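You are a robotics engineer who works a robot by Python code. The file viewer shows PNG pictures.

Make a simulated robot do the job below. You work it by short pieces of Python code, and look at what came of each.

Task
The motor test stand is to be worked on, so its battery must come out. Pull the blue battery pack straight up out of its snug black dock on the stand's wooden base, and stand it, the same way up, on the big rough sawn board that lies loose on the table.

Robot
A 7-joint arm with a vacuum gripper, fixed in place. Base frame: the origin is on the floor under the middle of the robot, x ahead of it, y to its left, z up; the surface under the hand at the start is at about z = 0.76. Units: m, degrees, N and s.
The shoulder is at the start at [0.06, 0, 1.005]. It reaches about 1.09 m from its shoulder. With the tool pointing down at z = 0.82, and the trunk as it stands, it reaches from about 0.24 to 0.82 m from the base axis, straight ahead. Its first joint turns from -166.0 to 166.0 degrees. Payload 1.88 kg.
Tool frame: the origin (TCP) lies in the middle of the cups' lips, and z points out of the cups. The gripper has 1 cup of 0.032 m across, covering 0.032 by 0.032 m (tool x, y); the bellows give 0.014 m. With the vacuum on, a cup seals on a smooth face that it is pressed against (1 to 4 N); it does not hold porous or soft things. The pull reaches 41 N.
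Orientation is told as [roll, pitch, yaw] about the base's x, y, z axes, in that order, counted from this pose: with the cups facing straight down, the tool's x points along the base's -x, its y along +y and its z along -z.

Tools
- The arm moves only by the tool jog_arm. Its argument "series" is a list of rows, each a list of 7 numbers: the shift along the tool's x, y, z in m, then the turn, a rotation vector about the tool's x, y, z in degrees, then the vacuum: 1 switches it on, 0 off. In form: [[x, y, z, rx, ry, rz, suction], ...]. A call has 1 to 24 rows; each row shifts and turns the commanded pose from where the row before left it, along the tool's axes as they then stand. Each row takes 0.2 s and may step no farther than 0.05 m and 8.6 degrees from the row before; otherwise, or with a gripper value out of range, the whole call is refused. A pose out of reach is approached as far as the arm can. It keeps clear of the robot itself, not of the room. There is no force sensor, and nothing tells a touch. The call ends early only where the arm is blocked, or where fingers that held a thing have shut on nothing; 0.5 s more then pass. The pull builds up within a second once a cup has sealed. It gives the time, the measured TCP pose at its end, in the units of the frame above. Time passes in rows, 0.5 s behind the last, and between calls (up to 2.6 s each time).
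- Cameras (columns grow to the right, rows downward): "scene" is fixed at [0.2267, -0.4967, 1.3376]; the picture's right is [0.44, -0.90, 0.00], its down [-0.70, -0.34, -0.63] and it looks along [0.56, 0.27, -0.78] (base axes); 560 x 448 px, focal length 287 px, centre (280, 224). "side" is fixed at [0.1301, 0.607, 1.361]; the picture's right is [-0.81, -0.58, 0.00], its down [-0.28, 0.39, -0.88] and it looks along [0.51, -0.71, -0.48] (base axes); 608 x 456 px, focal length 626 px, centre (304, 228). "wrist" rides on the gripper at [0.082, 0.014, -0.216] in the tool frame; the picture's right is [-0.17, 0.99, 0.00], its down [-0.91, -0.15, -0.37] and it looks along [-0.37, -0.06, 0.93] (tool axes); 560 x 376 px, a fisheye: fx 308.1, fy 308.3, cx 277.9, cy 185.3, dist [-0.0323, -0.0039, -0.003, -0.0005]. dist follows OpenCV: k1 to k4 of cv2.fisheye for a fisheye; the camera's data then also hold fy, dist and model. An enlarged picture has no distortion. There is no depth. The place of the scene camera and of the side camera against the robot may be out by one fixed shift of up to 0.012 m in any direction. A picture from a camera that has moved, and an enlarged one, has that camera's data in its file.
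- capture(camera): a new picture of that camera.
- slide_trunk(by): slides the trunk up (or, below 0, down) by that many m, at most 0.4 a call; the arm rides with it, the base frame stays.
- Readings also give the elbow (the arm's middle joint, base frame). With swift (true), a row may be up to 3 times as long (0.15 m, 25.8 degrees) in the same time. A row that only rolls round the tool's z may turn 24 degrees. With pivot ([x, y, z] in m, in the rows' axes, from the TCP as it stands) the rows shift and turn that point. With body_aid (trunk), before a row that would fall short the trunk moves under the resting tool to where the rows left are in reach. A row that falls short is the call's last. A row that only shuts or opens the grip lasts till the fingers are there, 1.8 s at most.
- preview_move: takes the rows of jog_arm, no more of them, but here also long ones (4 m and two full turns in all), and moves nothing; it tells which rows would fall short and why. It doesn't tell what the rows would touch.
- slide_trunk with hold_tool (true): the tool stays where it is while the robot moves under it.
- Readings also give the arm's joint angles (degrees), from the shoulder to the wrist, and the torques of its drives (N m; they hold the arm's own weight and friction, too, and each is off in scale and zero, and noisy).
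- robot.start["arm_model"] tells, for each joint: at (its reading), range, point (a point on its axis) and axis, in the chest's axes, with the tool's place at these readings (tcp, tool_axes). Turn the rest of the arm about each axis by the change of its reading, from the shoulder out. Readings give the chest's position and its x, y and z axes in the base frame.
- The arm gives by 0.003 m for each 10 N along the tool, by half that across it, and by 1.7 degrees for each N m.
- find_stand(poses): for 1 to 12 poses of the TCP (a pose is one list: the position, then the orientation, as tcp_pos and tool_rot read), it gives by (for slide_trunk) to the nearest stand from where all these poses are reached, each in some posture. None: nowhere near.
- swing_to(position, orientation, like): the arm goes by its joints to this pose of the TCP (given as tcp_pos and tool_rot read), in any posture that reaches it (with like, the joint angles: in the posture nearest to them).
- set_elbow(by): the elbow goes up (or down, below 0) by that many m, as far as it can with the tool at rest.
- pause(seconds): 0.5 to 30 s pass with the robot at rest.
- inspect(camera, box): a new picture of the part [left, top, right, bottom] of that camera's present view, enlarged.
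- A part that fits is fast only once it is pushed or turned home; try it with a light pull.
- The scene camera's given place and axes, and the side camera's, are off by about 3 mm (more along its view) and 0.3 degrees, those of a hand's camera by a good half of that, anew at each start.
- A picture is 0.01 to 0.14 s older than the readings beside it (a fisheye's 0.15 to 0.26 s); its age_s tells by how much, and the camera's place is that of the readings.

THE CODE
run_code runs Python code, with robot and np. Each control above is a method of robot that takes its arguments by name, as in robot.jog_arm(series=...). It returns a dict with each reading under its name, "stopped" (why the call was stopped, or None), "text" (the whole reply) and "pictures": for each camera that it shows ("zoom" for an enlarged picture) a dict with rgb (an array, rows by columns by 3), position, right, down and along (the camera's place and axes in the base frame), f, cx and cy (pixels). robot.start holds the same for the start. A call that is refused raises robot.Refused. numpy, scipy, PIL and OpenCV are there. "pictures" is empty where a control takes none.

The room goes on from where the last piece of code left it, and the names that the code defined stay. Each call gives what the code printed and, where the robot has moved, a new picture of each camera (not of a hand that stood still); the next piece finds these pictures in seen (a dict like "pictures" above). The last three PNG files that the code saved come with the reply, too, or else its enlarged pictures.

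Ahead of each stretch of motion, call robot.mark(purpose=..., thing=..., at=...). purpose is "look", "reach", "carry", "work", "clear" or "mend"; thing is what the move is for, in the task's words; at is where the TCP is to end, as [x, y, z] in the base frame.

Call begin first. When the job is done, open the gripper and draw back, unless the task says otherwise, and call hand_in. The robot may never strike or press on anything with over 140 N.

Request:
begin()

```text
The code runs in /workdir/runs/start0.
time: 0.0
tcp_pos: [0.392, -0.2727, 1.0814]
tool_rot: [0.0, 0.0, 0.0]
joint angles: [39.4, -6.9, 15.6, 87.9, -31.0, 100.4, -70.4]
joint torques: [-0.19, -12.32, -13.89, -9.16, -0.07, 0.04, 0.04]
elbow: [0.0947, -0.0292, 1.3922]
trunk travel left (down, up): [-0.448, 0.142]
chest position: [-0.0001, 0.0007, 1.0048]
chest axes: [[1.0, 0.0, -0.0001], [0.0, 1.0, 0.0], [0.0001, 0.0, 1.0]]
at 0 s; pictures: scene, wrist, side
```

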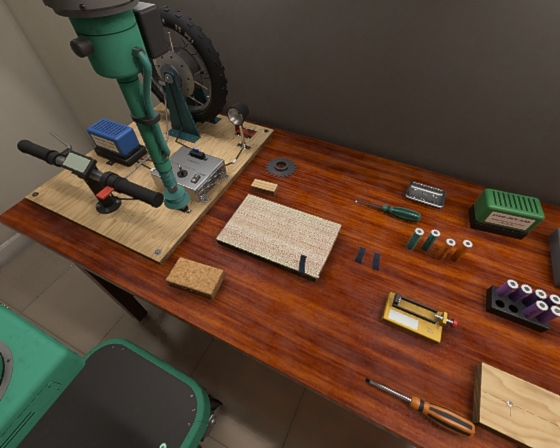

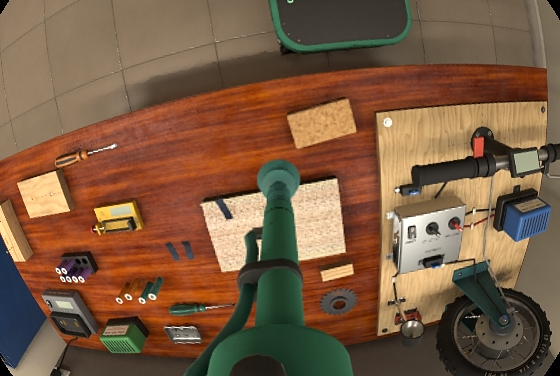

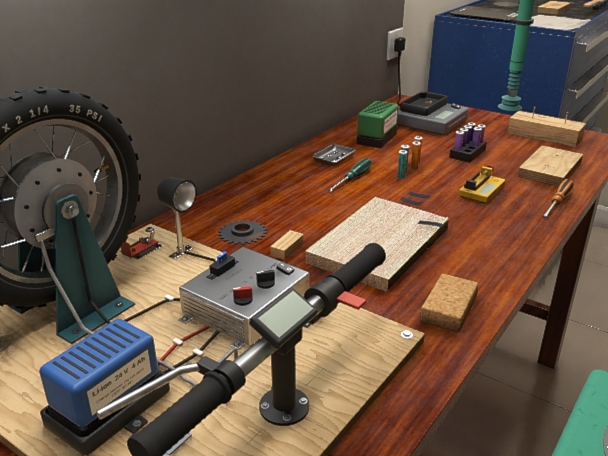

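```python
print({k:v for k,v in robot.start.items() if k!='pictures'})
for k,p in robot.start['pictures'].items():
    print(k,{a:b for a,b in p.items() if a!='rgb'})
from PIL import Image
def save(p,name):
    Image.fromarray(np.asarray(p['rgb']).astype(np.uint8)).save(name)
z1=robot.inspect(camera='side',box=[20,300,200,456])['pictures']['zoom']
z2=robot.inspect(camera='scene',box=[70,100,170,180])['pictures']['zoom']
z3=robot.inspect(camera='wrist',box=[470,170,560,260])['pictures']['zoom']
for i,z in enumerate([z1,z2,z3]):
    print({a:b for a,b in z.items() if a!='rgb'}, z['rgb'].shape)
    save(z,f'z{i+1}.png')
```

```text
{'stopped': None, 'text': 'time: 0.0\ntcp_pos: [0.392, -0.2727, 1.0814]\ntool_rot: [0.0, 0.0, 0.0]\njoint angles: [39.4, -6.9, 15.6, 87.9, -31.0, 100.4, -70.4]\njoint torques: [-0.19, -12.32, -13.89, -9.16, -0.07, 0.04, 0.04]\nelbow: [0.0947, -0.0292, 1.3922]\ntrunk travel left (down, up): [-0.448, 0.142]\nchest position: [-0.0001, 0.0007, 1.0048]\nchest axes: [[1.0, 0.0, -0.0001], [0.0, 1.0, 0.0], [0.0001, 0.0, 1.0]]', 'time': 0.0, 'tcp_pos': [0.392, -0.2727, 1.0814], 'tool_rot': [0.0, 0.0, 0.0], 'joint angles': [39.4, -6.9, 15.6, 87.9, -31.0, 100.4, -70.4], 'joint torques': [-0.19, -12.32, -13.89, -9.16, -0.07, 0.04, 0.04], 'elbow': [0.0947, -0.0292, 1.3922], 'trunk travel left (down, up)': [-0.448, 0.142], 'chest position': [-0.0001, 0.0007, 1.0048], 'chest axes': [[1.0, 0.0, -0.0001], [0.0, 1.0, 0.0], [0.0001, 0.0, 1.0]], 'arm_model': {'at': [39.43, -6.93, 15.64, 87.87, -30.96, 100.41, -70.39], 'range': [[-164.0, 164.0], [-84.0, 118.0], [-26.0, 95.0], [2.0, 147.0], [-164.0, 164.0], [-164.0, 164.0], [-172.0, 172.0]], 'point': [[0.0599, 0.0, -0.1724], [0.0599, 0.0, 0.0006], [0.0414, 0.0152, 0.1974], [0.0948, -0.0287, 0.3874], [0.1922, -0.1088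, 0.4127], [0.3918, -0.2728, 0.3829], [0.3918, -0.2728, 0.3129]], 'axis': [[0.0001, 0.0, -1.0], [0.6351, 0.7725, 0.0], [0.6351, 0.7725, 0.0], [0.6351, 0.7725, 0.0], [0.7674, -0.6309, -0.1145], [0.816, 0.2904, -0.4998], [0.0004, 0.0001, -1.0]], 'slides': [False, False, False, False, False, False, False], 'tcp': [0.3919, -0.2728, 0.0769], 'tool_axes': [[-1.0, 0.0004, -0.0004], [0.0004, 1.0, 0.0001], [0.0004, 0.0001, -1.0]]}}
scene {'position': array([ 0.2267, -0.4967,  1.3376]), 'right': array([ 0.436 , -0.8999,  0.    ]), 'down': array([-0.7017, -0.34  , -0.6262]), 'along': array([ 0.5635,  0.273 , -0.7797]), 'f': 287.4, 'cx': 280.0, 'cy': 224.0, 'age_s': 0.076}
wrist {'position': array([ 0.3098, -0.2595,  1.2946]), 'right': array([0.1664, 0.9861, 0.    ]), 'down': array([ 0.9151, -0.1544,  0.3724]), 'along': array([ 0.3672, -0.062 , -0.9281]), 'f': 308.1, 'cx': 277.9, 'cy': 185.3, 'fy': 308.3, 'dist': array([-0.0323, -0.0039, -0.003 , -0.0005]), 'model': 'fisheye', 'age_s': 0.219}
side {'position': array([0.1301, 0.607 , 1.361 ]), 'right': array([-0.8133, -0.5819,  0.    ]), 'down': array([-0.2815,  0.3934, -0.8752]), 'along': array([ 0.5093, -0.7118, -0.4838]), 'f': 626.4, 'cx': 304.0, 'cy': 228.0, 'age_s': 0.053}
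{'position': array([0.1301, 0.607 , 1.361 ]), 'right': array([-0.8133, -0.5819,  0.    ]), 'down': array([-0.2815,  0.3934, -0.8752]), 'along': array([ 0.5093, -0.7118, -0.4838]), 'f': 1831.1, 'cx': 871.1, 'cy': -210.5, 'age_s': 0.053} (456, 608, 3)
{'position': array([ 0.2267, -0.4967,  1.3376]), 'right': array([ 0.436 , -0.8999,  0.    ]), 'down': array([-0.7017, -0.34  , -0.6262]), 'along': array([ 0.5635,  0.273 , -0.7797]), 'f': 1609.4, 'cx': 1176.0, 'cy': 694.4, 'age_s': 0.076} (448, 560, 3)
{'position': array([ 0.3098, -0.2595,  1.2946]), 'right': array([0.1664, 0.9861, 0.    ]), 'down': array([ 0.9151, -0.1544,  0.3724]), 'along': array([ 0.3672, -0.062 , -0.9281]), 'f': 774.7, 'cx': -568.1, 'cy': 159.9, 'age_s': 0.219} (560, 560, 3)
at 0 s; pictures: z1.png, z2.png, z3.png
```

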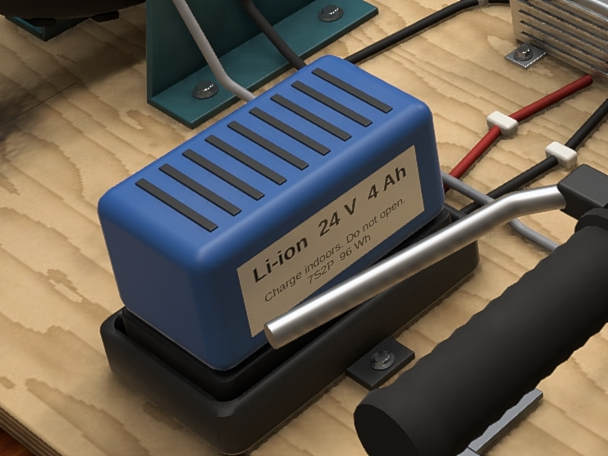

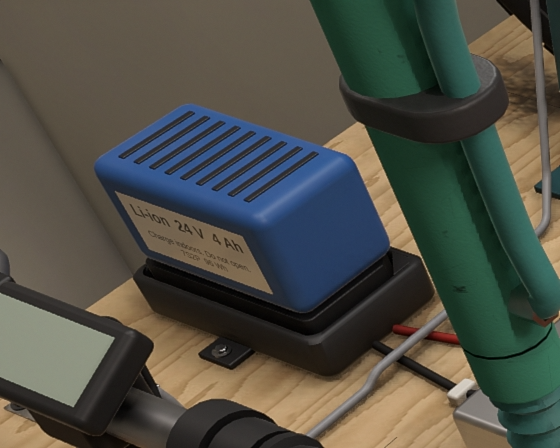

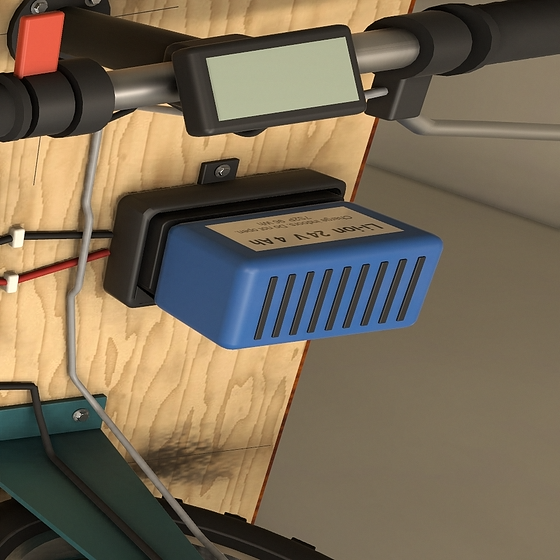

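```python
import cv2
def ray(p,u,v):
    if p.get('model')=='fisheye':
        K=np.array([[p['f'],0,p['cx']],[0,p['fy'],p['cy']],[0,0,1.]])
        x,y=cv2.fisheye.undistortPoints(np.array([[[u,v]]],float),K,np.array(p['dist'],float))[0,0]
    else:
        x=(u-p['cx'])/p['f']; y=(v-p['cy'])/p['f']
    d=np.array(p['along'])+x*np.array(p['right'])+y*np.array(p['down'])
    return np.array(p['position'],float),d/np.linalg.norm(d)
def tri(*obs):
    A=np.zeros((3,3));b=np.zeros(3);R=[ray(*o) for o in obs]
    for o,d in R:
        M=np.eye(3)-np.outer(d,d);A+=M;b+=M@o
    X=np.linalg.solve(A,b)
    return X.round(4),[round(float(np.linalg.norm(np.cross(X-o,d))),4) for o,d in R]
def onz(p,u,v,z):
    o,d=ray(p,u,v);return (o+d*(z-o[2])/d[2]).round(4)
def proj(p,X):
    X=np.atleast_2d(X)-np.array(p['position'])
    c=np.stack([X@np.array(p['right']),X@np.array(p['down']),X@np.array(p['along'])],1)
    if p.get('model')=='fisheye':
        r=np.hypot(c[:,0],c[:,1]);th=np.arctan2(r,c[:,2]);k=p['dist']
        td=th*(1+k[0]*th**2+k[1]*th**4+k[2]*th**6+k[3]*th**8)
        return np.stack([p['cx']+p['f']*td*c[:,0]/r,p['cy']+p['fy']*td*c[:,1]/r],1)
    return np.stack([p['cx']+p['f']*c[:,0]/c[:,2],p['cy']+p['f']*c[:,1]/c[:,2]],1)
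# rib ends
print('rib +y end, -x',tri((z1,214,229),(z2,121,157),(z3,421,256)))
print('rib +y end, +x',tri((z1,139,181),(z2,192,112),(z3,394,323)))
print('rib -y end, -x',tri((z1,389,111),(z2,247,201),(z3,274,277)))
print('rib -y end, +x',tri((z1,316,69),(z2,316,153),(z3,257,339)))
a=robot.inspect(camera='side',box=[0,180,360,456])['pictures']['zoom']
b=robot.inspect(camera='scene',box=[0,60,280,280])['pictures']['zoom']
c=robot.inspect(camera='wrist',box=[370,90,560,376])['pictures']['zoom']
for n,z in zip('abc',[a,b,c]): save(z,n+'.png')
```

```text
rib +y end, -x (array([0.6513, 0.3156, 0.8644]), [0.0026, 0.0015, 0.0029])
rib +y end, +x (array([0.7002, 0.3151, 0.8638]), [0.0024, 0.0011, 0.0013])
rib -y end, -x (array([0.6512, 0.2272, 0.8647]), [0.0025, 0.0014, 0.0025])
rib -y end, +x (array([0.6982, 0.2268, 0.8651]), [0.0029, 0.0014, 0.0023])
at 0 s; pictures: a.png, b.png, c.png
```

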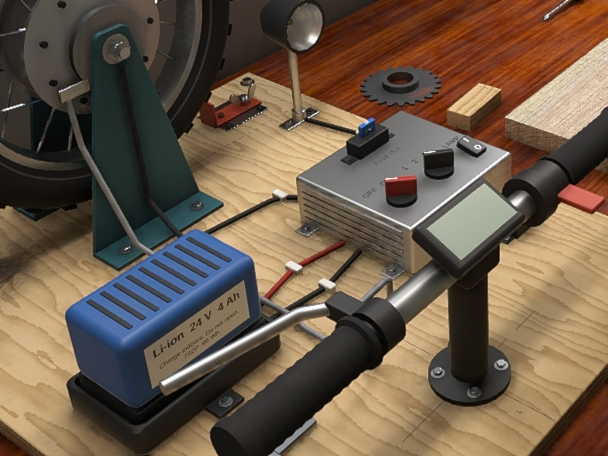

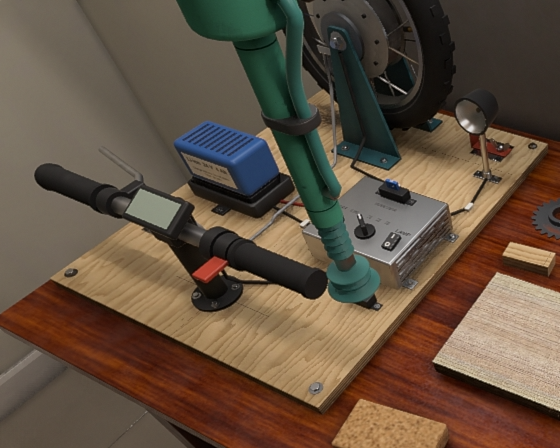

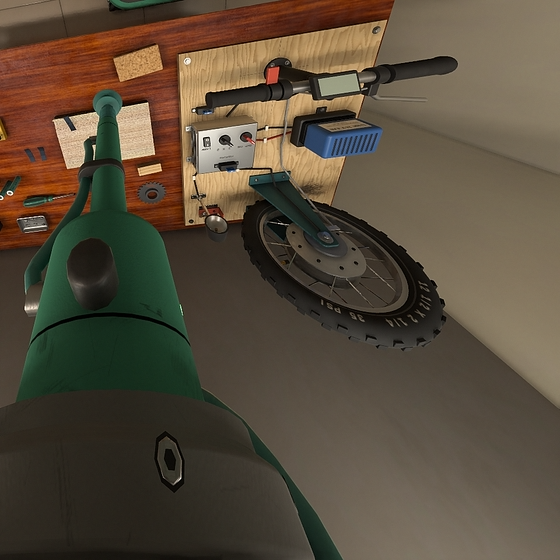

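```python
a=robot.inspect(camera='side',box=[62,312,164,388])['pictures']['zoom']
b=robot.inspect(camera='wrist',box=[495,190,560,250])['pictures']['zoom']
c=robot.inspect(camera='scene',box=[205,175,355,295])['pictures']['zoom']
for n,z in zip('abc',[a,b,c]): save(z,n+'.png')
```

```text
at 0 s; pictures: a.png, b.png, c.png
```

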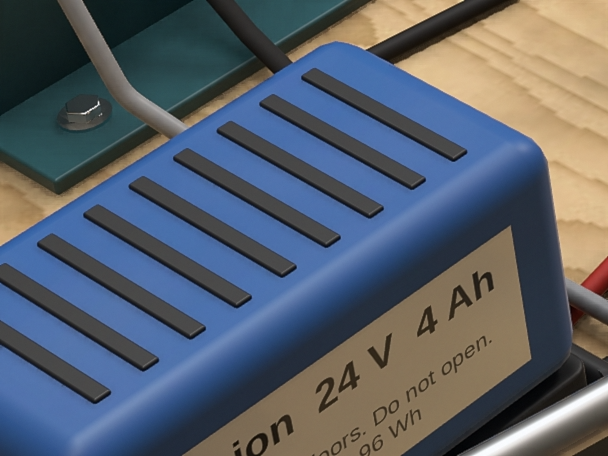

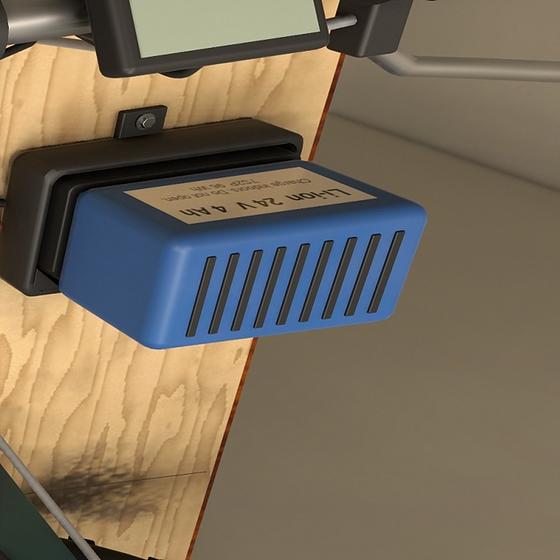

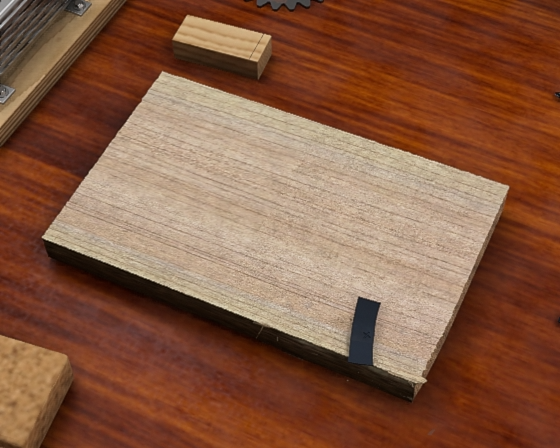

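```python
bs=c
bd=robot.inspect(camera='side',box=[295,180,459,303])['pictures']['zoom']
bw=robot.inspect(camera='wrist',box=[190,160,360,290])['pictures']['zoom']
oth=robot.inspect(camera='side',box=[460,90,608,220])['pictures']['zoom']
for n,z in zip('abc',[bd,bw,oth]): save(z,n+'.png')
```

```text
at 0 s; pictures: a.png, b.png, c.png
```

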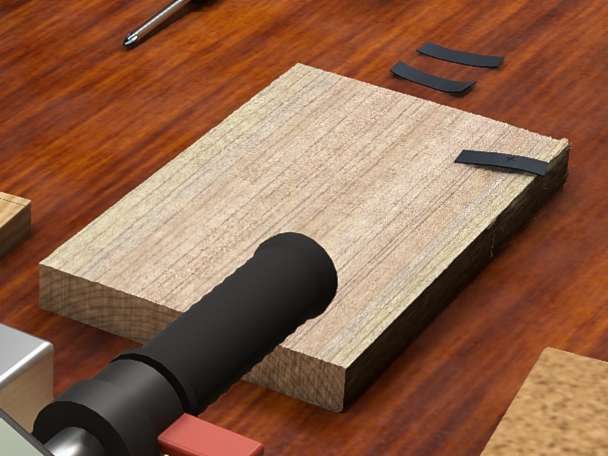

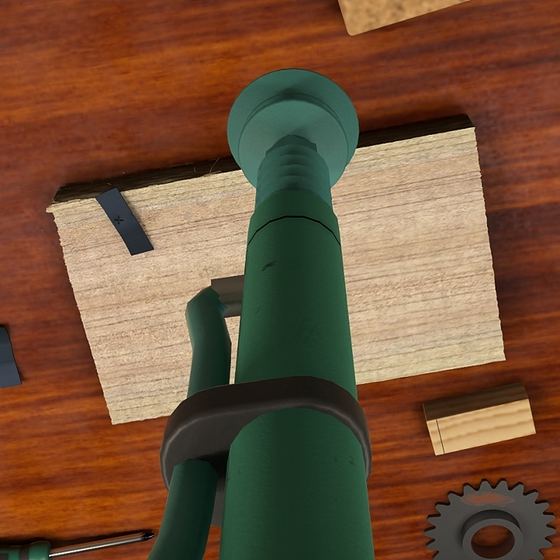

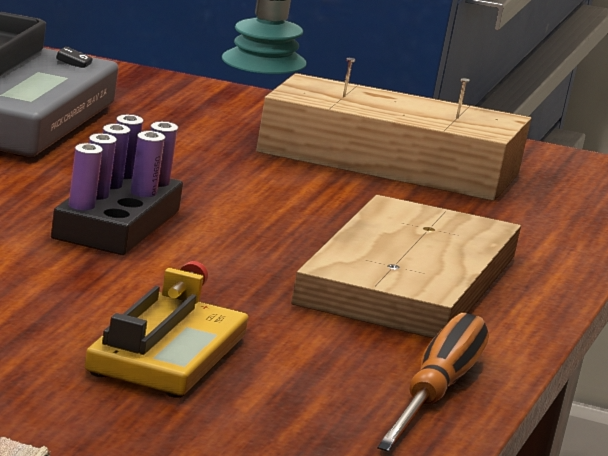

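```python
print('board +x+y',tri((bs,162,71),(bd,39,264),(bw,505,360)))
print('board -x+y',tri((bs,43,237),(bd,346,368),(bw,474,127)))
print('board +x-y',tri((bs,508,186),(bd,299,63),(bw,112,424)))
print('board -x-y',tri((bs,424,383),(bd,568,140),(bw,48,208)))
print('board -x+y bottom',tri((bs,49,256),(bd,342,412),(bw,466,114)))
S=robot.start['pictures']
T0=np.array(robot.start['tcp_pos'])
for k in S: print(k,proj(S[k],T0))
cs=robot.inspect(camera='scene',box=[150,175,205,219])['pictures']['zoom']
cd=robot.inspect(camera='side',box=[478,75,542,123])['pictures']['zoom']
from PIL import ImageDraw
def overlay(p,pts_list,name,col=(255,0,0)):
    im=Image.fromarray(np.asarray(p['rgb']).astype(np.uint8));d=ImageDraw.Draw(im)
    for pts in pts_list:
        uv=proj(p,np.array(pts))
        if len(uv)==1:
            u,v=uv[0];d.line([u-4,v,u+4,v],fill=col);d.line([u,v-4,u,v+4],fill=col)
        else: d.line([tuple(x) for x in uv],fill=col)
    im.save(name)
def circ(C,r): return [np.array(C)+r*np.array([np.cos(t),np.sin(t),0]) for t in np.linspace(0,2*np.pi,49)]
for n,z in zip('abc',[cs,cd,bw]): overlay(z,[circ(T0,.016),[T0]],n+'.png'); print(z['f'],proj(z,T0))
```

```text
board +x+y (array([ 0.6868, -0.1794,  0.7791]), [0.0011, 0.0026, 0.0031])
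board -x+y (array([ 0.5219, -0.1851,  0.7804]), [0.0012, 0.0019, 0.0031])
board +x-y (array([ 0.6918, -0.441 ,  0.782 ]), [0.0017, 0.0032, 0.0039])
board -x-y (array([ 0.5299, -0.4424,  0.7829]), [0.0009, 0.0023, 0.0031])
board -x+y bottom (array([ 0.5224, -0.185 ,  0.757 ]), [0.0021, 0.0015, 0.0035])
scene [[174.87517043 198.25301787]]
wrist [[278.79053483 182.4223233 ]]
side [[513.23305111 105.43078089]]
2926.2 [[253.25805047 236.75379571]]
5951.0 [[334.78079047 289.05328399]]
942.4 [[292.62401597 138.30331754]]
at 0 s; pictures: a.png, b.png, c.png
```

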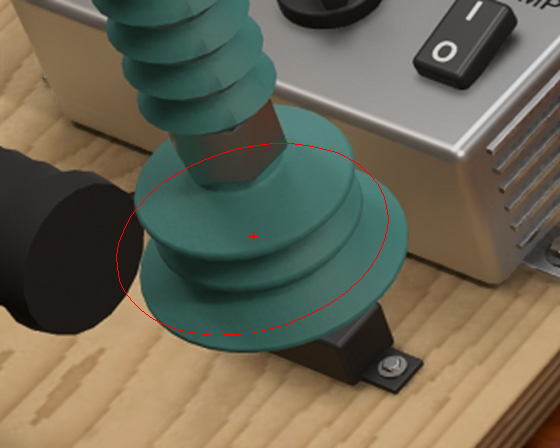

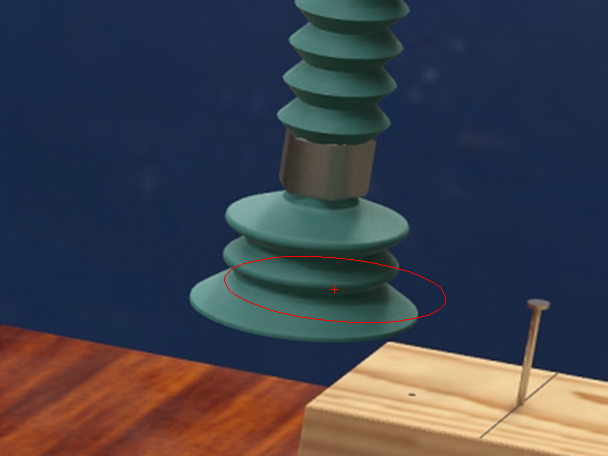

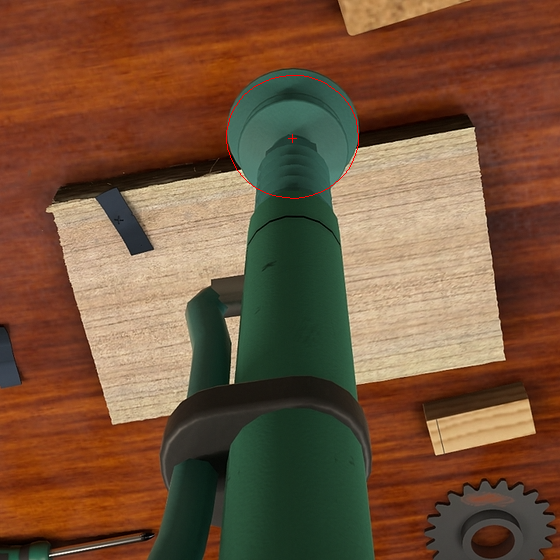

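```python
from scipy.optimize import least_squares
from scipy.spatial.transform import Rotation as Rot
obs={
'r1':[('side',z1,214,229),('scene',z2,121,157),('wrist',z3,421,256)],
'r2':[('side',z1,139,181),('scene',z2,192,112),('wrist',z3,394,323)],
'r3':[('side',z1,389,111),('scene',z2,247,201),('wrist',z3,274,277)],
'r4':[('side',z1,316,69),('scene',z2,316,153),('wrist',z3,257,339)],
'b1':[('scene',bs,162,71),('side',bd,39,264),('wrist',bw,505,360)],
'b2':[('scene',bs,43,237),('side',bd,346,368),('wrist',bw,474,127)],
'b3':[('scene',bs,508,186),('side',bd,299,63),('wrist',bw,112,424)],
'b4':[('scene',bs,424,383),('side',bd,568,140),('wrist',bw,48,208)],
'b5':[('scene',bs,49,256),('side',bd,342,412),('wrist',bw,466,114)],
'cup':[('scene',cs,274,254),('side',cd,304,305),('wrist',bw,293,130)]}
known={'cup':T0}
def corr(p,e):
    q=dict(p);R=Rot.from_rotvec(e[3:]).as_matrix()
    q['position']=np.array(p['position'])+e[:3]
    for k in('right','down','along'):q[k]=R@np.array(p[k])
    return q
def ba():
    names=list(obs)
    X0=np.concatenate([tri(*[o[1:] for o in obs[n]])[0] if n not in known else known[n] for n in names])
    def unpack(x):
        sh=np.r_[x[18:21],0,0,0]
        return {'scene':x[0:6]+sh,'side':x[6:12]+sh,'wrist':x[12:18]},x[21:].reshape(-1,3)
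    def res(x):
        E,P=unpack(x);r=[]
        s=np.r_[[.0025]*3,[np.radians(.25)]*3]
        r+=list(x[0:6]/s)+list(x[6:12]/s)+list(x[12:18]/(s*.65))+list(x[18:21]/.006)
        for n,X in zip(names,P):
            for cam,p,u,v in obs[n]:
                r+=list((proj(corr(p,E[cam]),X)[0]-[u,v])/1.5)
            if n in known: r+=list((X-known[n])/.0006)
        return np.array(r)
    s=least_squares(res,np.r_[np.zeros(21),X0],x_scale=.001)
    E,P=unpack(s.x);sd=np.sqrt(np.diag(np.linalg.inv(s.jac.T@s.jac)))[21:].reshape(-1,3)
    print('cost',s.cost)
    for k in E:print(k,E[k][:3].round(4),np.degrees(E[k][3:]).round(2))
    for n,X,e in zip(names,P,sd):print(n,X.round(4),e.round(4))
    return E,dict(zip(names,P))
E,P=ba()
Bc=np.mean([P[k] for k in('r1','r2','r3','r4')],0);Wc=np.mean([P[k] for k in('b1','b2','b3','b4')],0)
print(Bc,Wc)
C={k:corr(S[k],E[k]) for k in S}
print('grip -y end',tri((C['scene'],157,200),(C['side'],375,254),(C['wrist'],414,176)))
print('grip +y end',tri((C['scene'],23,146),(C['side'],139,445)))
print('lever tip',tri((C['scene'],50,132),(C['side'],99,414)))
print('display',tri((C['scene'],77,162),(C['side'],285,315),(C['wrist'],525,161)))
print('axle',tri((C['scene'],170,78),(C['side'],70,209),(C['wrist'],505,320)))
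for yaw in (0,-20,20,90,-90):
    print(yaw,robot.find_stand(poses=[[*Bc,0,0,yaw],[Bc[0],Bc[1],1.05,0,0,yaw],[Wc[0],Wc[1],.86,0,0,yaw]])['text'])
d=Bc+[0,0,.15]-T0
print(robot.preview_move(series=[[-d[0],d[1],-d[2],0,0,0,0],[0,0,.16,0,0,0,1],[0,0,-.18,0,0,0,1],[Bc[0]-Wc[0],Wc[1]-Bc[1],0,0,0,0,1],[0,0,.18,0,0,0,1]])['text'])
```

```text
cost 11.067412223293363
scene [-0.0037 -0.0025  0.0082] [ 0.01  0.16 -0.1 ]
side [-0.0031 -0.0041  0.0032] [0.08 0.04 0.01]
wrist [ 0.0007 -0.0006  0.0018] [ 0.1  -0.12  0.03]
r1 [0.6487 0.313  0.8697] [0.002  0.002  0.0021]
r2 [0.6972 0.3126 0.8691] [0.0022 0.0021 0.0022]
r3 [0.6485 0.2249 0.87  ] [0.0019 0.0018 0.002 ]
r4 [0.6955 0.2244 0.8704] [0.002  0.0018 0.002 ]
b1 [ 0.6844 -0.1804  0.7834] [0.0018 0.0012 0.002 ]
b2 [ 0.5196 -0.1857  0.7845] [0.0012 0.0011 0.0017]
b3 [ 0.6904 -0.4422  0.7847] [0.0022 0.0018 0.0025]
b4 [ 0.5285 -0.4436  0.7851] [0.0015 0.0016 0.0022]
b5 [ 0.5201 -0.1856  0.7608] [0.0013 0.0011 0.0018]
cup [ 0.3919 -0.2726  1.0811] [0.0006 0.0006 0.0006]
[0.67247584 0.26873083 0.86977759] [ 0.60573181 -0.31297572  0.78443181]
grip -y end (array([ 0.4899, -0.0801,  0.8967]), [0.0027, 0.001, 0.003])
grip +y end (array([0.4915, 0.3561, 0.9009]), [0.0026, 0.0026])
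lever tip (array([0.5613, 0.35  , 0.8978]), [0.0008, 0.0008])
display (array([0.4867, 0.1383, 0.9235]), [0.0027, 0.0005, 0.0025])
axle (array([0.8479, 0.1597, 0.9612]), [0.0033, 0.0007, 0.0035])
0 by: 0.1
-20 by: 0.1
20 by: 0.1
90 by: 0.1
-90 by: 0.1
every row is in reach
at 0 s; pictures: scene, wrist, side
```

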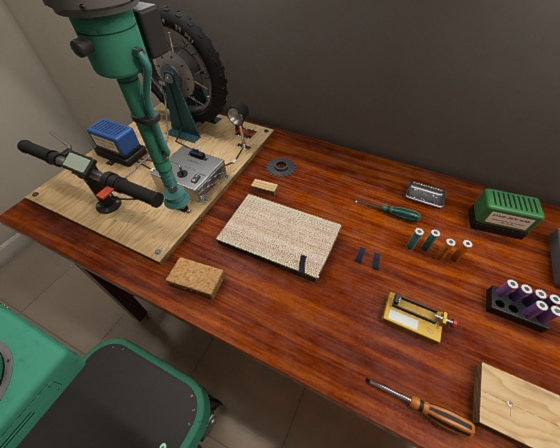

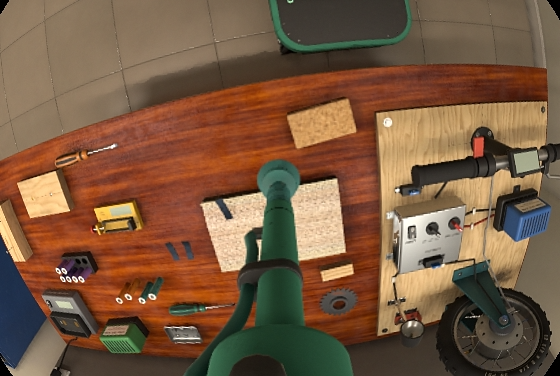

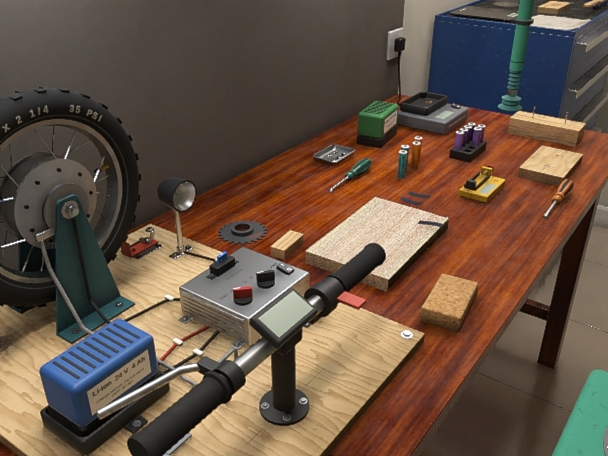

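```python
print(robot.find_stand(poses=[[*Bc,0,0,0],[Bc[0],Bc[1],1.0,0,0,0],[Wc[0],Wc[1],.86,0,0,0]])['text'])
cmd=T0.copy()
def rows_for(pts,s,start):
    rows=[];c=np.array(start,float)
    for p in pts:
        d=np.array(p)-c;c=np.array(p,float)
        rows.append([float(-d[0]),float(d[1]),float(-d[2]),0,0,0,s])
    return rows
def go(pts,s):
    global cmd
    r=robot.jog_arm(series=rows_for(pts,s,cmd));cmd=np.array(pts[-1],float)
    print('cmd',cmd.round(4));print(r['text']);return r
def bez(ctrl,n=400):
    t=np.linspace(0,1,n)[:,None,None];Q=np.array(ctrl,float)[None].repeat(n,0)
    while Q.shape[1]>1: Q=Q[:,:-1]*(1-t)+Q[:,1:]*t
    return Q[:,0]
def sample(path,w):
    s=np.r_[0,np.cumsum(np.linalg.norm(np.diff(path,axis=0),axis=1))]
    u=np.cumsum(w)/np.sum(w)*s[-1]
    return np.stack([np.interp(u,s,path[:,i]) for i in range(3)],1)
H=np.array([Bc[0],Bc[1],0.900])
path=bez([T0,[0.53,0.0,1.05],[Bc[0],Bc[1],1.02],H])
pts=sample(path,[.3,.65]+[1]*12+[.8,.6,.4,.2])
print(pts.round(3),np.linalg.norm(np.diff(pts,axis=0),axis=1).max())
robot.mark(purpose='reach',thing='blue battery pack',at=[float(Bc[0]),float(Bc[1]),0.865])
r_h=go(pts,0)
hd=robot.inspect(camera='side',box=[20,285,200,456])['pictures']['zoom']
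hs=robot.inspect(camera='scene',box=[65,95,165,175])['pictures']['zoom']
hw=robot.inspect(camera='wrist',box=[170,80,390,260])['pictures']['zoom']
for n,z in zip('abc',[hd,hs,hw]): save(z,n+'.png')
```

```text
by: 0.1
[[ 3.980e-01 -2.610e-01  1.080e+00]
 [ 4.110e-01 -2.350e-01  1.077e+00]
 [ 4.310e-01 -1.960e-01  1.072e+00]
 [ 4.510e-01 -1.560e-01  1.068e+00]
 [ 4.720e-01 -1.170e-01  1.063e+00]
 [ 4.920e-01 -7.700e-02  1.057e+00]
 [ 5.120e-01 -3.800e-02  1.051e+00]
 [ 5.320e-01  1.000e-03  1.045e+00]
 [ 5.530e-01  4.000e-02  1.038e+00]
 [ 5.730e-01  7.900e-02  1.029e+00]
 [ 5.930e-01  1.170e-01  1.019e+00]
 [ 6.130e-01  1.550e-01  1.007e+00]
 [ 6.320e-01  1.920e-01  9.920e-01]
 [ 6.510e-01  2.270e-01  9.710e-01]
 [ 6.630e-01  2.510e-01  9.480e-01]
 [ 6.700e-01  2.640e-01  9.260e-01]
 [ 6.720e-01  2.680e-01  9.090e-01]
 [ 6.720e-01  2.690e-01  9.000e-01]] 0.04456420756406185
cmd [0.6725 0.2687 0.9   ]
time: 4.8
tcp_pos: [0.6707, 0.2706, 0.8975]
tool_rot: [0.0, 0.0, 0.0]
joint angles: [-23.8, 33.2, 17.3, 54.6, -26.2, 89.1, -2.4]
joint torques: [0.13, -27.0, -18.98, -8.74, 0.0, 0.02, 0.02]
elbow: [0.3239, 0.1155, 1.2682]
joints allow a turn about the tool's z of: [170.0, -170.0]
trunk travel left (down, up): [-0.448, 0.142]
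chest position: [0.0008, 0.0004, 1.0037]
chest axes: [[1.0, 0.0, -0.0008], [0.0, 1.0, -0.0008], [0.0008, 0.0008, 1.0]]
at 5 s; pictures: scene, wrist, side, a.png, b.png, c.png
```

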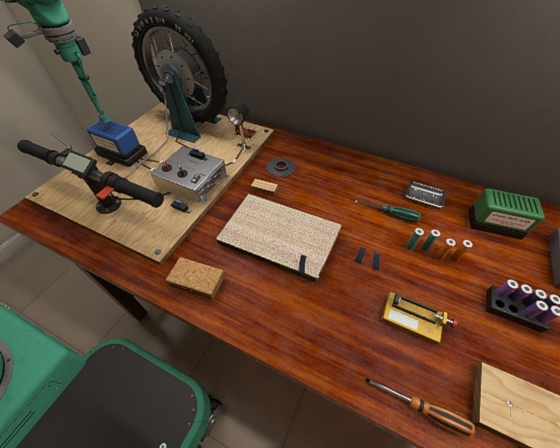

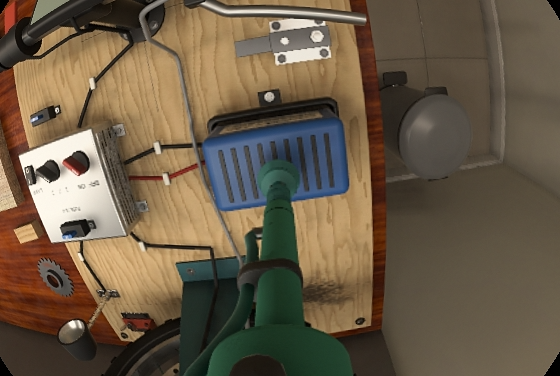

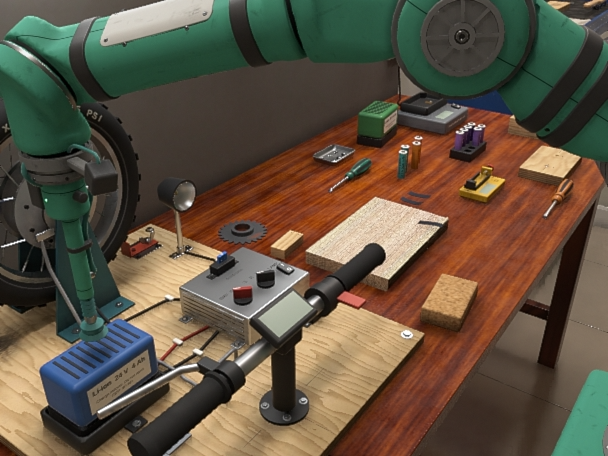

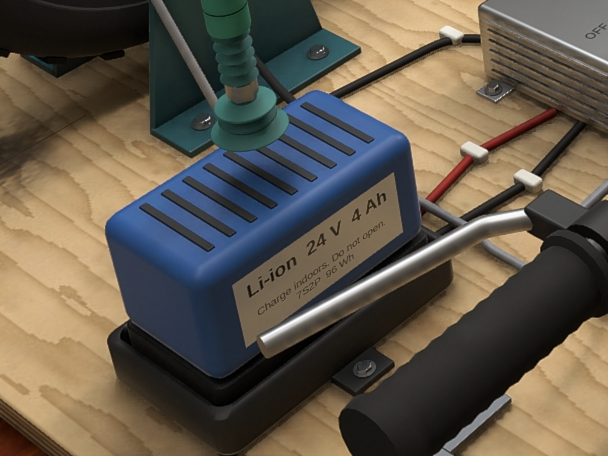

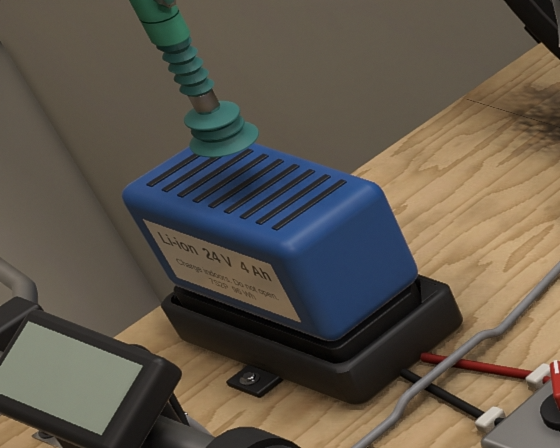

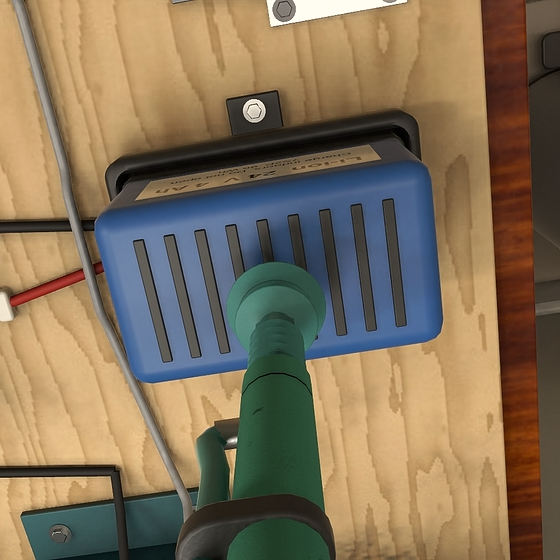

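```python
T1=np.array(r_h['tcp_pos'])
print({a:b for a,b in hw.items() if a!='rgb'})
obs['r1'].append(('wrist',hw,388,200));obs['r2'].append(('wrist',hw,401,325));obs['r3'].append(('wrist',hw,138,241));obs['r4'].append(('wrist',hw,167,361))
obs['cup1']=[('side',hd,250,128),('scene',hs,224,138),('wrist',hw,277,307)];known['cup1']=T1
obs['screw']=[('side',hd,365,366),('scene',hs,250,377),('wrist',hw,254,111),('wrist',z3,222,173)]
E,P=ba()
Bc=np.mean([P[k] for k in('r1','r2','r3','r4')],0);Wc=np.mean([P[k] for k in('b1','b2','b3','b4')],0)
print(Bc,Wc)
hdc,hsc,hwc=corr(hd,E['side']),corr(hs,E['scene']),corr(hw,E['wrist'])
def rect(C,a,b,z): return [[C[0]+sx*a,C[1]+sy*b,z] for sx,sy in[(1,1),(1,-1),(-1,-1),(-1,1),(1,1)]]
for n,z in zip('abc',[hdc,hsc,hwc]): overlay(z,[circ(T1,.016),[Bc],rect(Bc,.035,.063,Bc[2]),rect(Bc,.035,.063,.811),rect(Bc,.042,.07,.778)],n+'.png')
```

```text
{'position': array([0.5891, 0.2837, 1.1122]), 'right': array([ 1.650e-01,  9.863e-01, -8.000e-04]), 'down': array([ 0.9145, -0.1528,  0.3745]), 'along': array([ 0.3692, -0.0626, -0.9272]), 'f': 712.6, 'cx': 273.9, 'cy': 321.0, 'age_s': 0.22}
cost 17.197610350339968
scene [-0.0047 -0.004   0.0081] [ 0.17  0.1  -0.04]
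side [-0.003  -0.0039  0.004 ] [ 0.16 -0.05 -0.06]
wrist [-0.0005 -0.0008  0.0028] [ 0.21 -0.17  0.04]
r1 [0.6481 0.3138 0.8721] [0.0007 0.0006 0.0009]
r2 [0.6961 0.3135 0.8714] [0.0007 0.0006 0.001 ]
r3 [0.6479 0.2256 0.8721] [0.0007 0.0006 0.0008]
r4 [0.695  0.2253 0.8725] [0.0007 0.0006 0.0009]
b1 [ 0.6841 -0.1795  0.7843] [0.0012 0.0009 0.0013]
b2 [ 0.5193 -0.1848  0.785 ] [0.0009 0.0008 0.0011]
b3 [ 0.6901 -0.4416  0.7851] [0.0018 0.0014 0.002 ]
b4 [ 0.5282 -0.4432  0.7851] [0.0013 0.0013 0.0018]
b5 [ 0.5198 -0.1847  0.7613] [0.0009 0.0009 0.0012]
cup [ 0.3915 -0.2725  1.0811] [0.0005 0.0005 0.0006]
cup1 [0.6713 0.2705 0.8974] [0.0005 0.0005 0.0006]
screw [0.6199 0.2697 0.783 ] [0.0007 0.0007 0.001 ]
[0.67175966 0.26958019 0.8720138 ] [ 0.60542798 -0.31228461  0.78487985]
at 5 s; pictures: a.png, b.png, c.png
```

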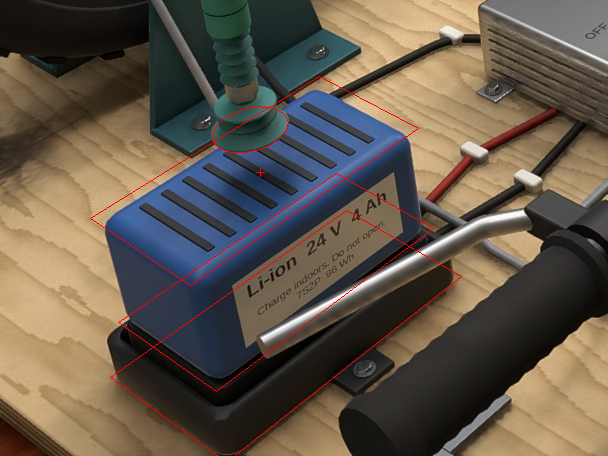

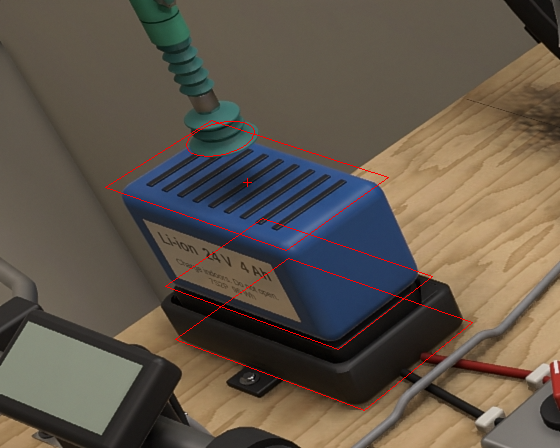

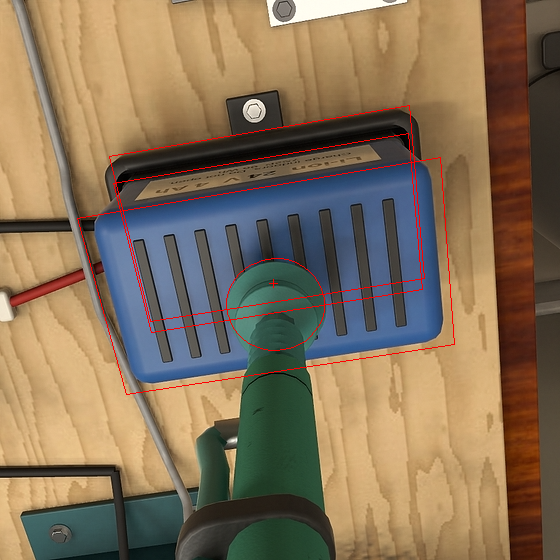

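```python
robot.mark(purpose='reach',thing='blue battery pack',at=[0.6718,0.2696,0.865])
G=cmd+np.array([0.0006,-0.0008,-0.0325])
pts=sample(np.array([cmd,G]),[1,1,.7,.4])
rows=rows_for(pts,0,cmd)+[[0,0,0,0,0,0,1]]*3
r_g=robot.jog_arm(series=rows);cmd=G.copy();print(cmd);print(r_g['text'])
gd=robot.inspect(camera='side',box=[20,285,200,456])['pictures']['zoom']
gs=robot.inspect(camera='scene',box=[65,95,165,175])['pictures']['zoom']
gw=robot.inspect(camera='wrist',box=[170,80,390,260])['pictures']['zoom']
for n,z in zip('abc',[gd,gs,gw]): save(z,n+'.png')
```

```text
[0.67307584 0.26793083 0.8675    ]
time: 6.9
tcp_pos: [0.6726, 0.2671, 0.8666]
tool_rot: [0.0, 0.1, 0.0]
joint angles: [-23.6, 34.2, 19.0, 55.0, -24.7, 85.3, -1.1]
joint torques: [-0.7, 2.22, 6.38, 7.18, 0.28, 1.26, 0.01]
elbow: [0.3301, 0.1149, 1.257]
joints allow a turn about the tool's z of: [170.0, -170.0]
trunk travel left (down, up): [-0.448, 0.142]
chest position: [-0.0009, 0.0005, 1.0046]
chest axes: [[1.0, 0.0, 0.0003], [0.0, 1.0, -0.0004], [-0.0003, 0.0004, 1.0]]
at 7 s; pictures: scene, wrist, side, a.png, b.png, c.png
```

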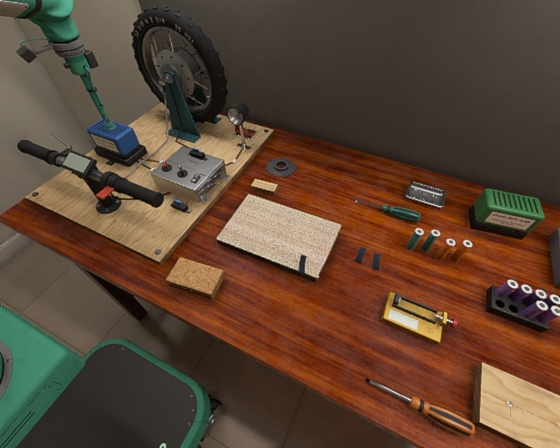

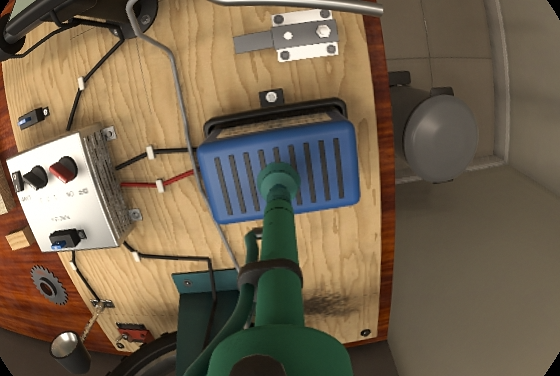

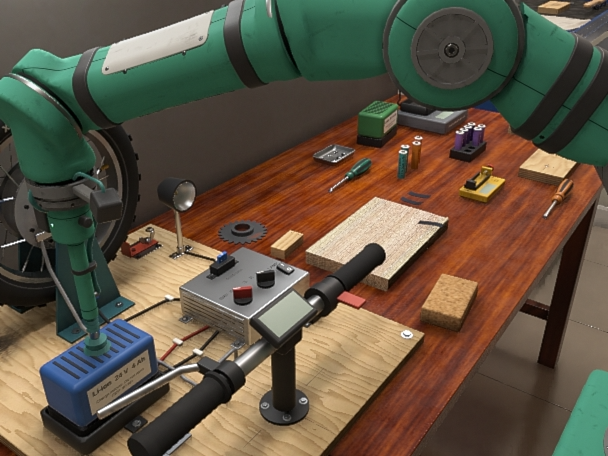

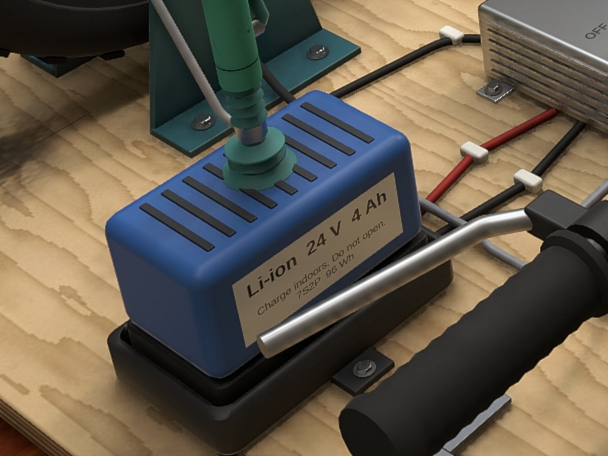

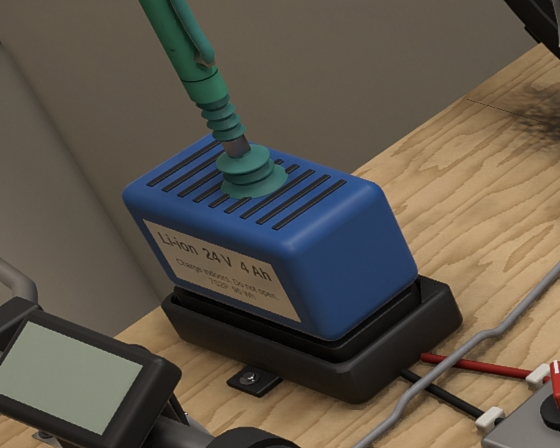

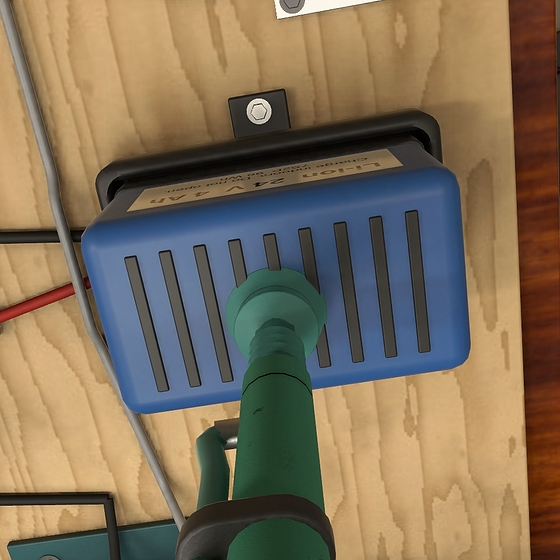

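```python
gwc=corr(gw,E['wrist'])
print(proj(gwc,np.array([P[k] for k in('r1','r2','r3','r4','screw')])).round(1))
uv=np.array([[412,211],[423,351],[130,257],[163,391],[259,111]])
XX=np.array([P[k] for k in('r1','r2','r3','r4','screw')])
s=least_squares(lambda d:(proj(gwc,XX-d)-uv).ravel(),np.zeros(3),x_scale=.001);print('camera true minus read',s.x.round(4),s.fun.round(1))
```

```text
[[410.9 213.6]
 [423.5 354.1]
 [129.  259.7]
 [161.7 392.6]
 [257.4 113.4]]
camera true minus read [ 0.0006 -0.0004  0.0006] [-0.3 -0.1  1.2  0.5  0.2  0.1 -0.3 -1.  -0.9  0.5]
at 7 s; pictures: none, as the robot has not moved
```

```python
steps=[.002,.003,.003,.003,.003,.003,.003,.004,.004,.005,.006,.007,.008,.008,.006]
pts=[cmd+[0,0,z] for z in np.cumsum(steps)]
robot.mark(purpose='work',thing='blue battery pack',at=[float(x) for x in pts[-1].round(4)])
r_l=go(pts,1)
ld=robot.inspect(camera='side',box=[0,260,220,456])['pictures']['zoom']
ls=robot.inspect(camera='scene',box=[55,90,165,178])['pictures']['zoom']
lw=robot.inspect(camera='wrist',box=[170,80,390,260])['pictures']['zoom']
for n,z in zip('abc',[ld,ls,lw]): save(z,n+'.png')
```

```text
cmd [0.6731 0.2679 0.9355]
time: 11.0
tcp_pos: [0.6732, 0.2694, 0.9351]
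tool_rot: [-0.1, 0.1, 0.0]
joint angles: [-23.6, 34.6, 13.7, 51.9, -29.0, 95.8, -5.4]
joint torques: [-0.22, -3.57, 0.48, 2.61, -0.1, 0.01, 0.04]
elbow: [0.3207, 0.1141, 1.2683]
joints allow a turn about the tool's z of: [180.0, -160.0]
trunk travel left (down, up): [-0.448, 0.142]
chest position: [-0.0009, 0.0006, 1.0045]
chest axes: [[1.0, 0.0, 0.0002], [0.0, 1.0, -0.0005], [-0.0002, 0.0005, 1.0]]
at 11 s; pictures: scene, wrist, side, a.png, b.png, c.png
```

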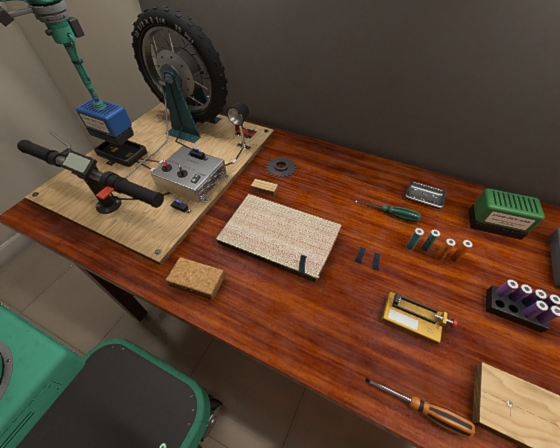

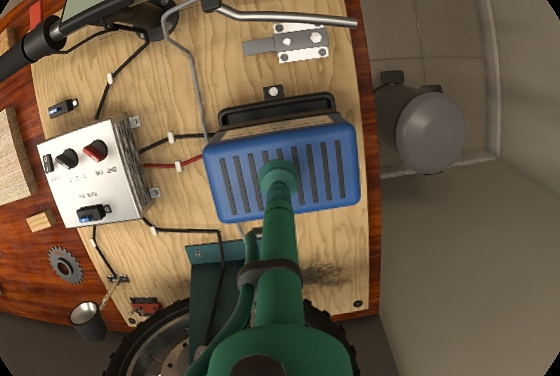

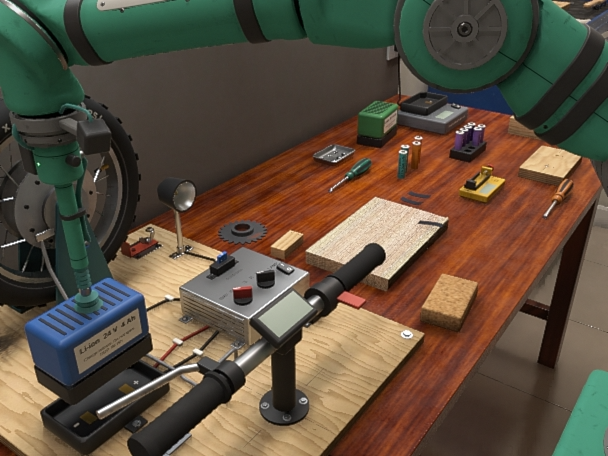

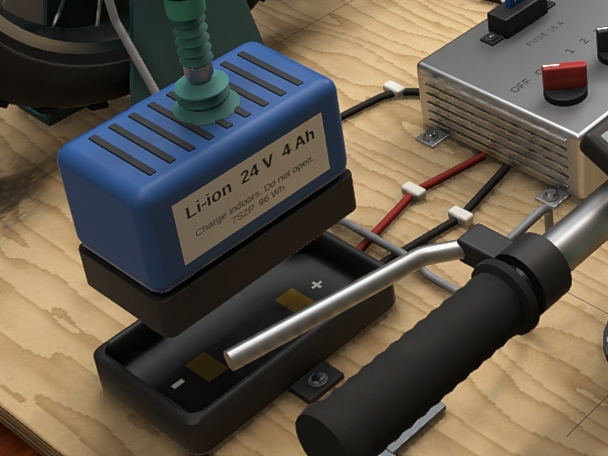

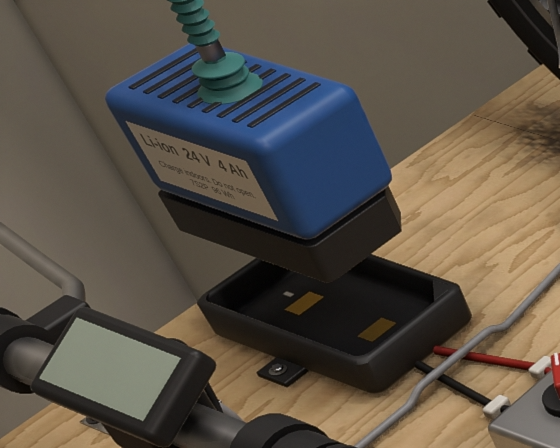

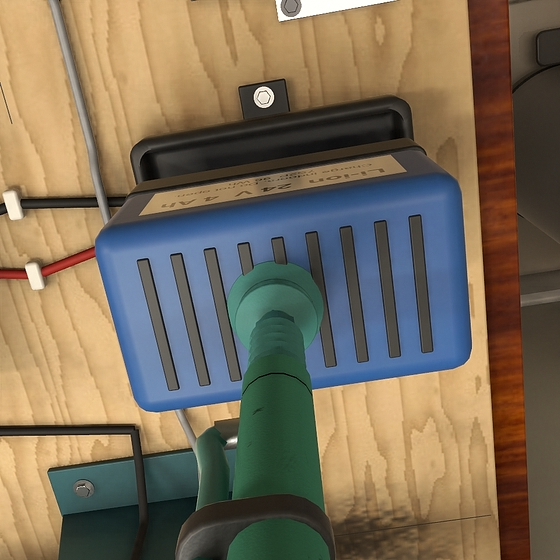

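```python
ldc,lsc,lwc=corr(ld,E['side']),corr(ls,E['scene']),corr(lw,E['wrist'])
T2=np.array(r_l['tcp_pos'])
print('foot -x+y bottom',tri((ldc,169,338),(lsc,181,229)))
print('foot -x-y bottom',tri((ldc,355,207),(lsc,329,283)))
print('foot -x+y top',tri((ldc,161,303),(lsc,160,193),(lwc,420,137)))
print('foot -x-y top',tri((ldc,353,175),(lsc,313,246),(lwc,134,181)))
print('r1',tri((ldc,153,173),(lsc,131,90),(lwc,415,216)))
print('r3',tri((ldc,303,84),(lsc,250,124),(lwc,143,260)))
print('r4',tri((ldc,240,52),(lsc,318,83),(lwc,173,389)))
Cn={k:corr(seen[k],E[k]) for k in seen}
print('red knob',tri((Cn['scene'],165,162),(Cn['side'],242,289),(Cn['wrist'],92,152)))
print('fuse',tri((Cn['scene'],195,150),(Cn['side'],222,253),(Cn['wrist'],85,215)))
print('lamp',tri((Cn['scene'],237,114),(Cn['side'],177,193),(Cn['wrist'],87,319)))
```

```text
foot -x+y bottom (array([0.6437, 0.3312, 0.8469]), [0.0002, 0.0002])
foot -x-y bottom (array([0.6417, 0.2126, 0.848 ]), [0.0005, 0.0005])
foot -x+y top (array([0.6414, 0.331 , 0.8708]), [0.0011, 0.002, 0.0026])
foot -x-y top (array([0.64  , 0.214 , 0.8706]), [0.0017, 0.0035, 0.0043])
r1 (array([0.652 , 0.3157, 0.9334]), [0.0007, 0.0009, 0.0007])
r3 (array([0.6516, 0.2273, 0.9344]), [0.0013, 0.0007, 0.001])
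r4 (array([0.699 , 0.2273, 0.9346]), [0.0006, 0.0006, 0.0004])
red knob (array([0.6371, 0.0469, 0.8478]), [0.0022, 0.0012, 0.0025])
fuse (array([0.7137, 0.0018, 0.8541]), [0.002, 0.0052, 0.0039])
lamp (array([ 0.8599, -0.0526,  0.8987]), [0.0019, 0.0026, 0.0008])
at 11 s; pictures: none, as the robot has not moved
```

```python
D=np.array([0.605,-0.310,0.870])
p1=bez([cmd,cmd+[0,0,.05],[0.670,0.23,1.0],[0.665,0.14,1.0]])
p2=bez([[0.665,0.14,1.0],[0.660,0.06,1.0],[0.652,-0.02,1.0],[0.640,-0.10,0.995]])
p3=bez([[0.640,-0.10,0.995],[0.620,-0.23,0.987],[D[0],D[1],0.97],[D[0],D[1],0.895]])
path=np.vstack([p1,p2[1:],p3[1:],[D]])
pts=sample(path,[.2,.45,.7,.9]+[1]*12+[.85,.7,.5,.35,.22,.14,.09,.05])
np.set_printoptions(suppress=True)
print(pts.round(4),np.linalg.norm(np.diff(pts,axis=0),axis=1).max())
print(robot.preview_move(series=rows_for(pts,1,cmd))['text'])
```

```text
[[ 0.673   0.2676  0.9435]
 [ 0.6727  0.2634  0.961 ]
 [ 0.6714  0.2455  0.9821]
 [ 0.6692  0.2119  0.9946]
 [ 0.6668  0.1721  0.9992]
 [ 0.6645  0.132   1.    ]
 [ 0.6616  0.092   1.    ]
 [ 0.6582  0.052   0.9998]
 [ 0.6543  0.012   0.9992]
 [ 0.6498 -0.0279  0.9983]
 [ 0.6446 -0.0677  0.9968]
 [ 0.6389 -0.1074  0.9945]
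 [ 0.6327 -0.147   0.9914]
 [ 0.6263 -0.1863  0.9867]
 [ 0.6199 -0.2253  0.9792]
 [ 0.6135 -0.2626  0.9662]
 [ 0.6086 -0.2903  0.9471]
 [ 0.6059 -0.3052  0.9237]
 [ 0.6051 -0.3096  0.9041]
 [ 0.605  -0.31    0.8901]
 [ 0.605  -0.31    0.8812]
 [ 0.605  -0.31    0.8756]
 [ 0.605  -0.31    0.872 ]
 [ 0.605  -0.31    0.87  ]] 0.04016594631086641
every row is in reach
at 11 s; pictures: scene, wrist, side
```

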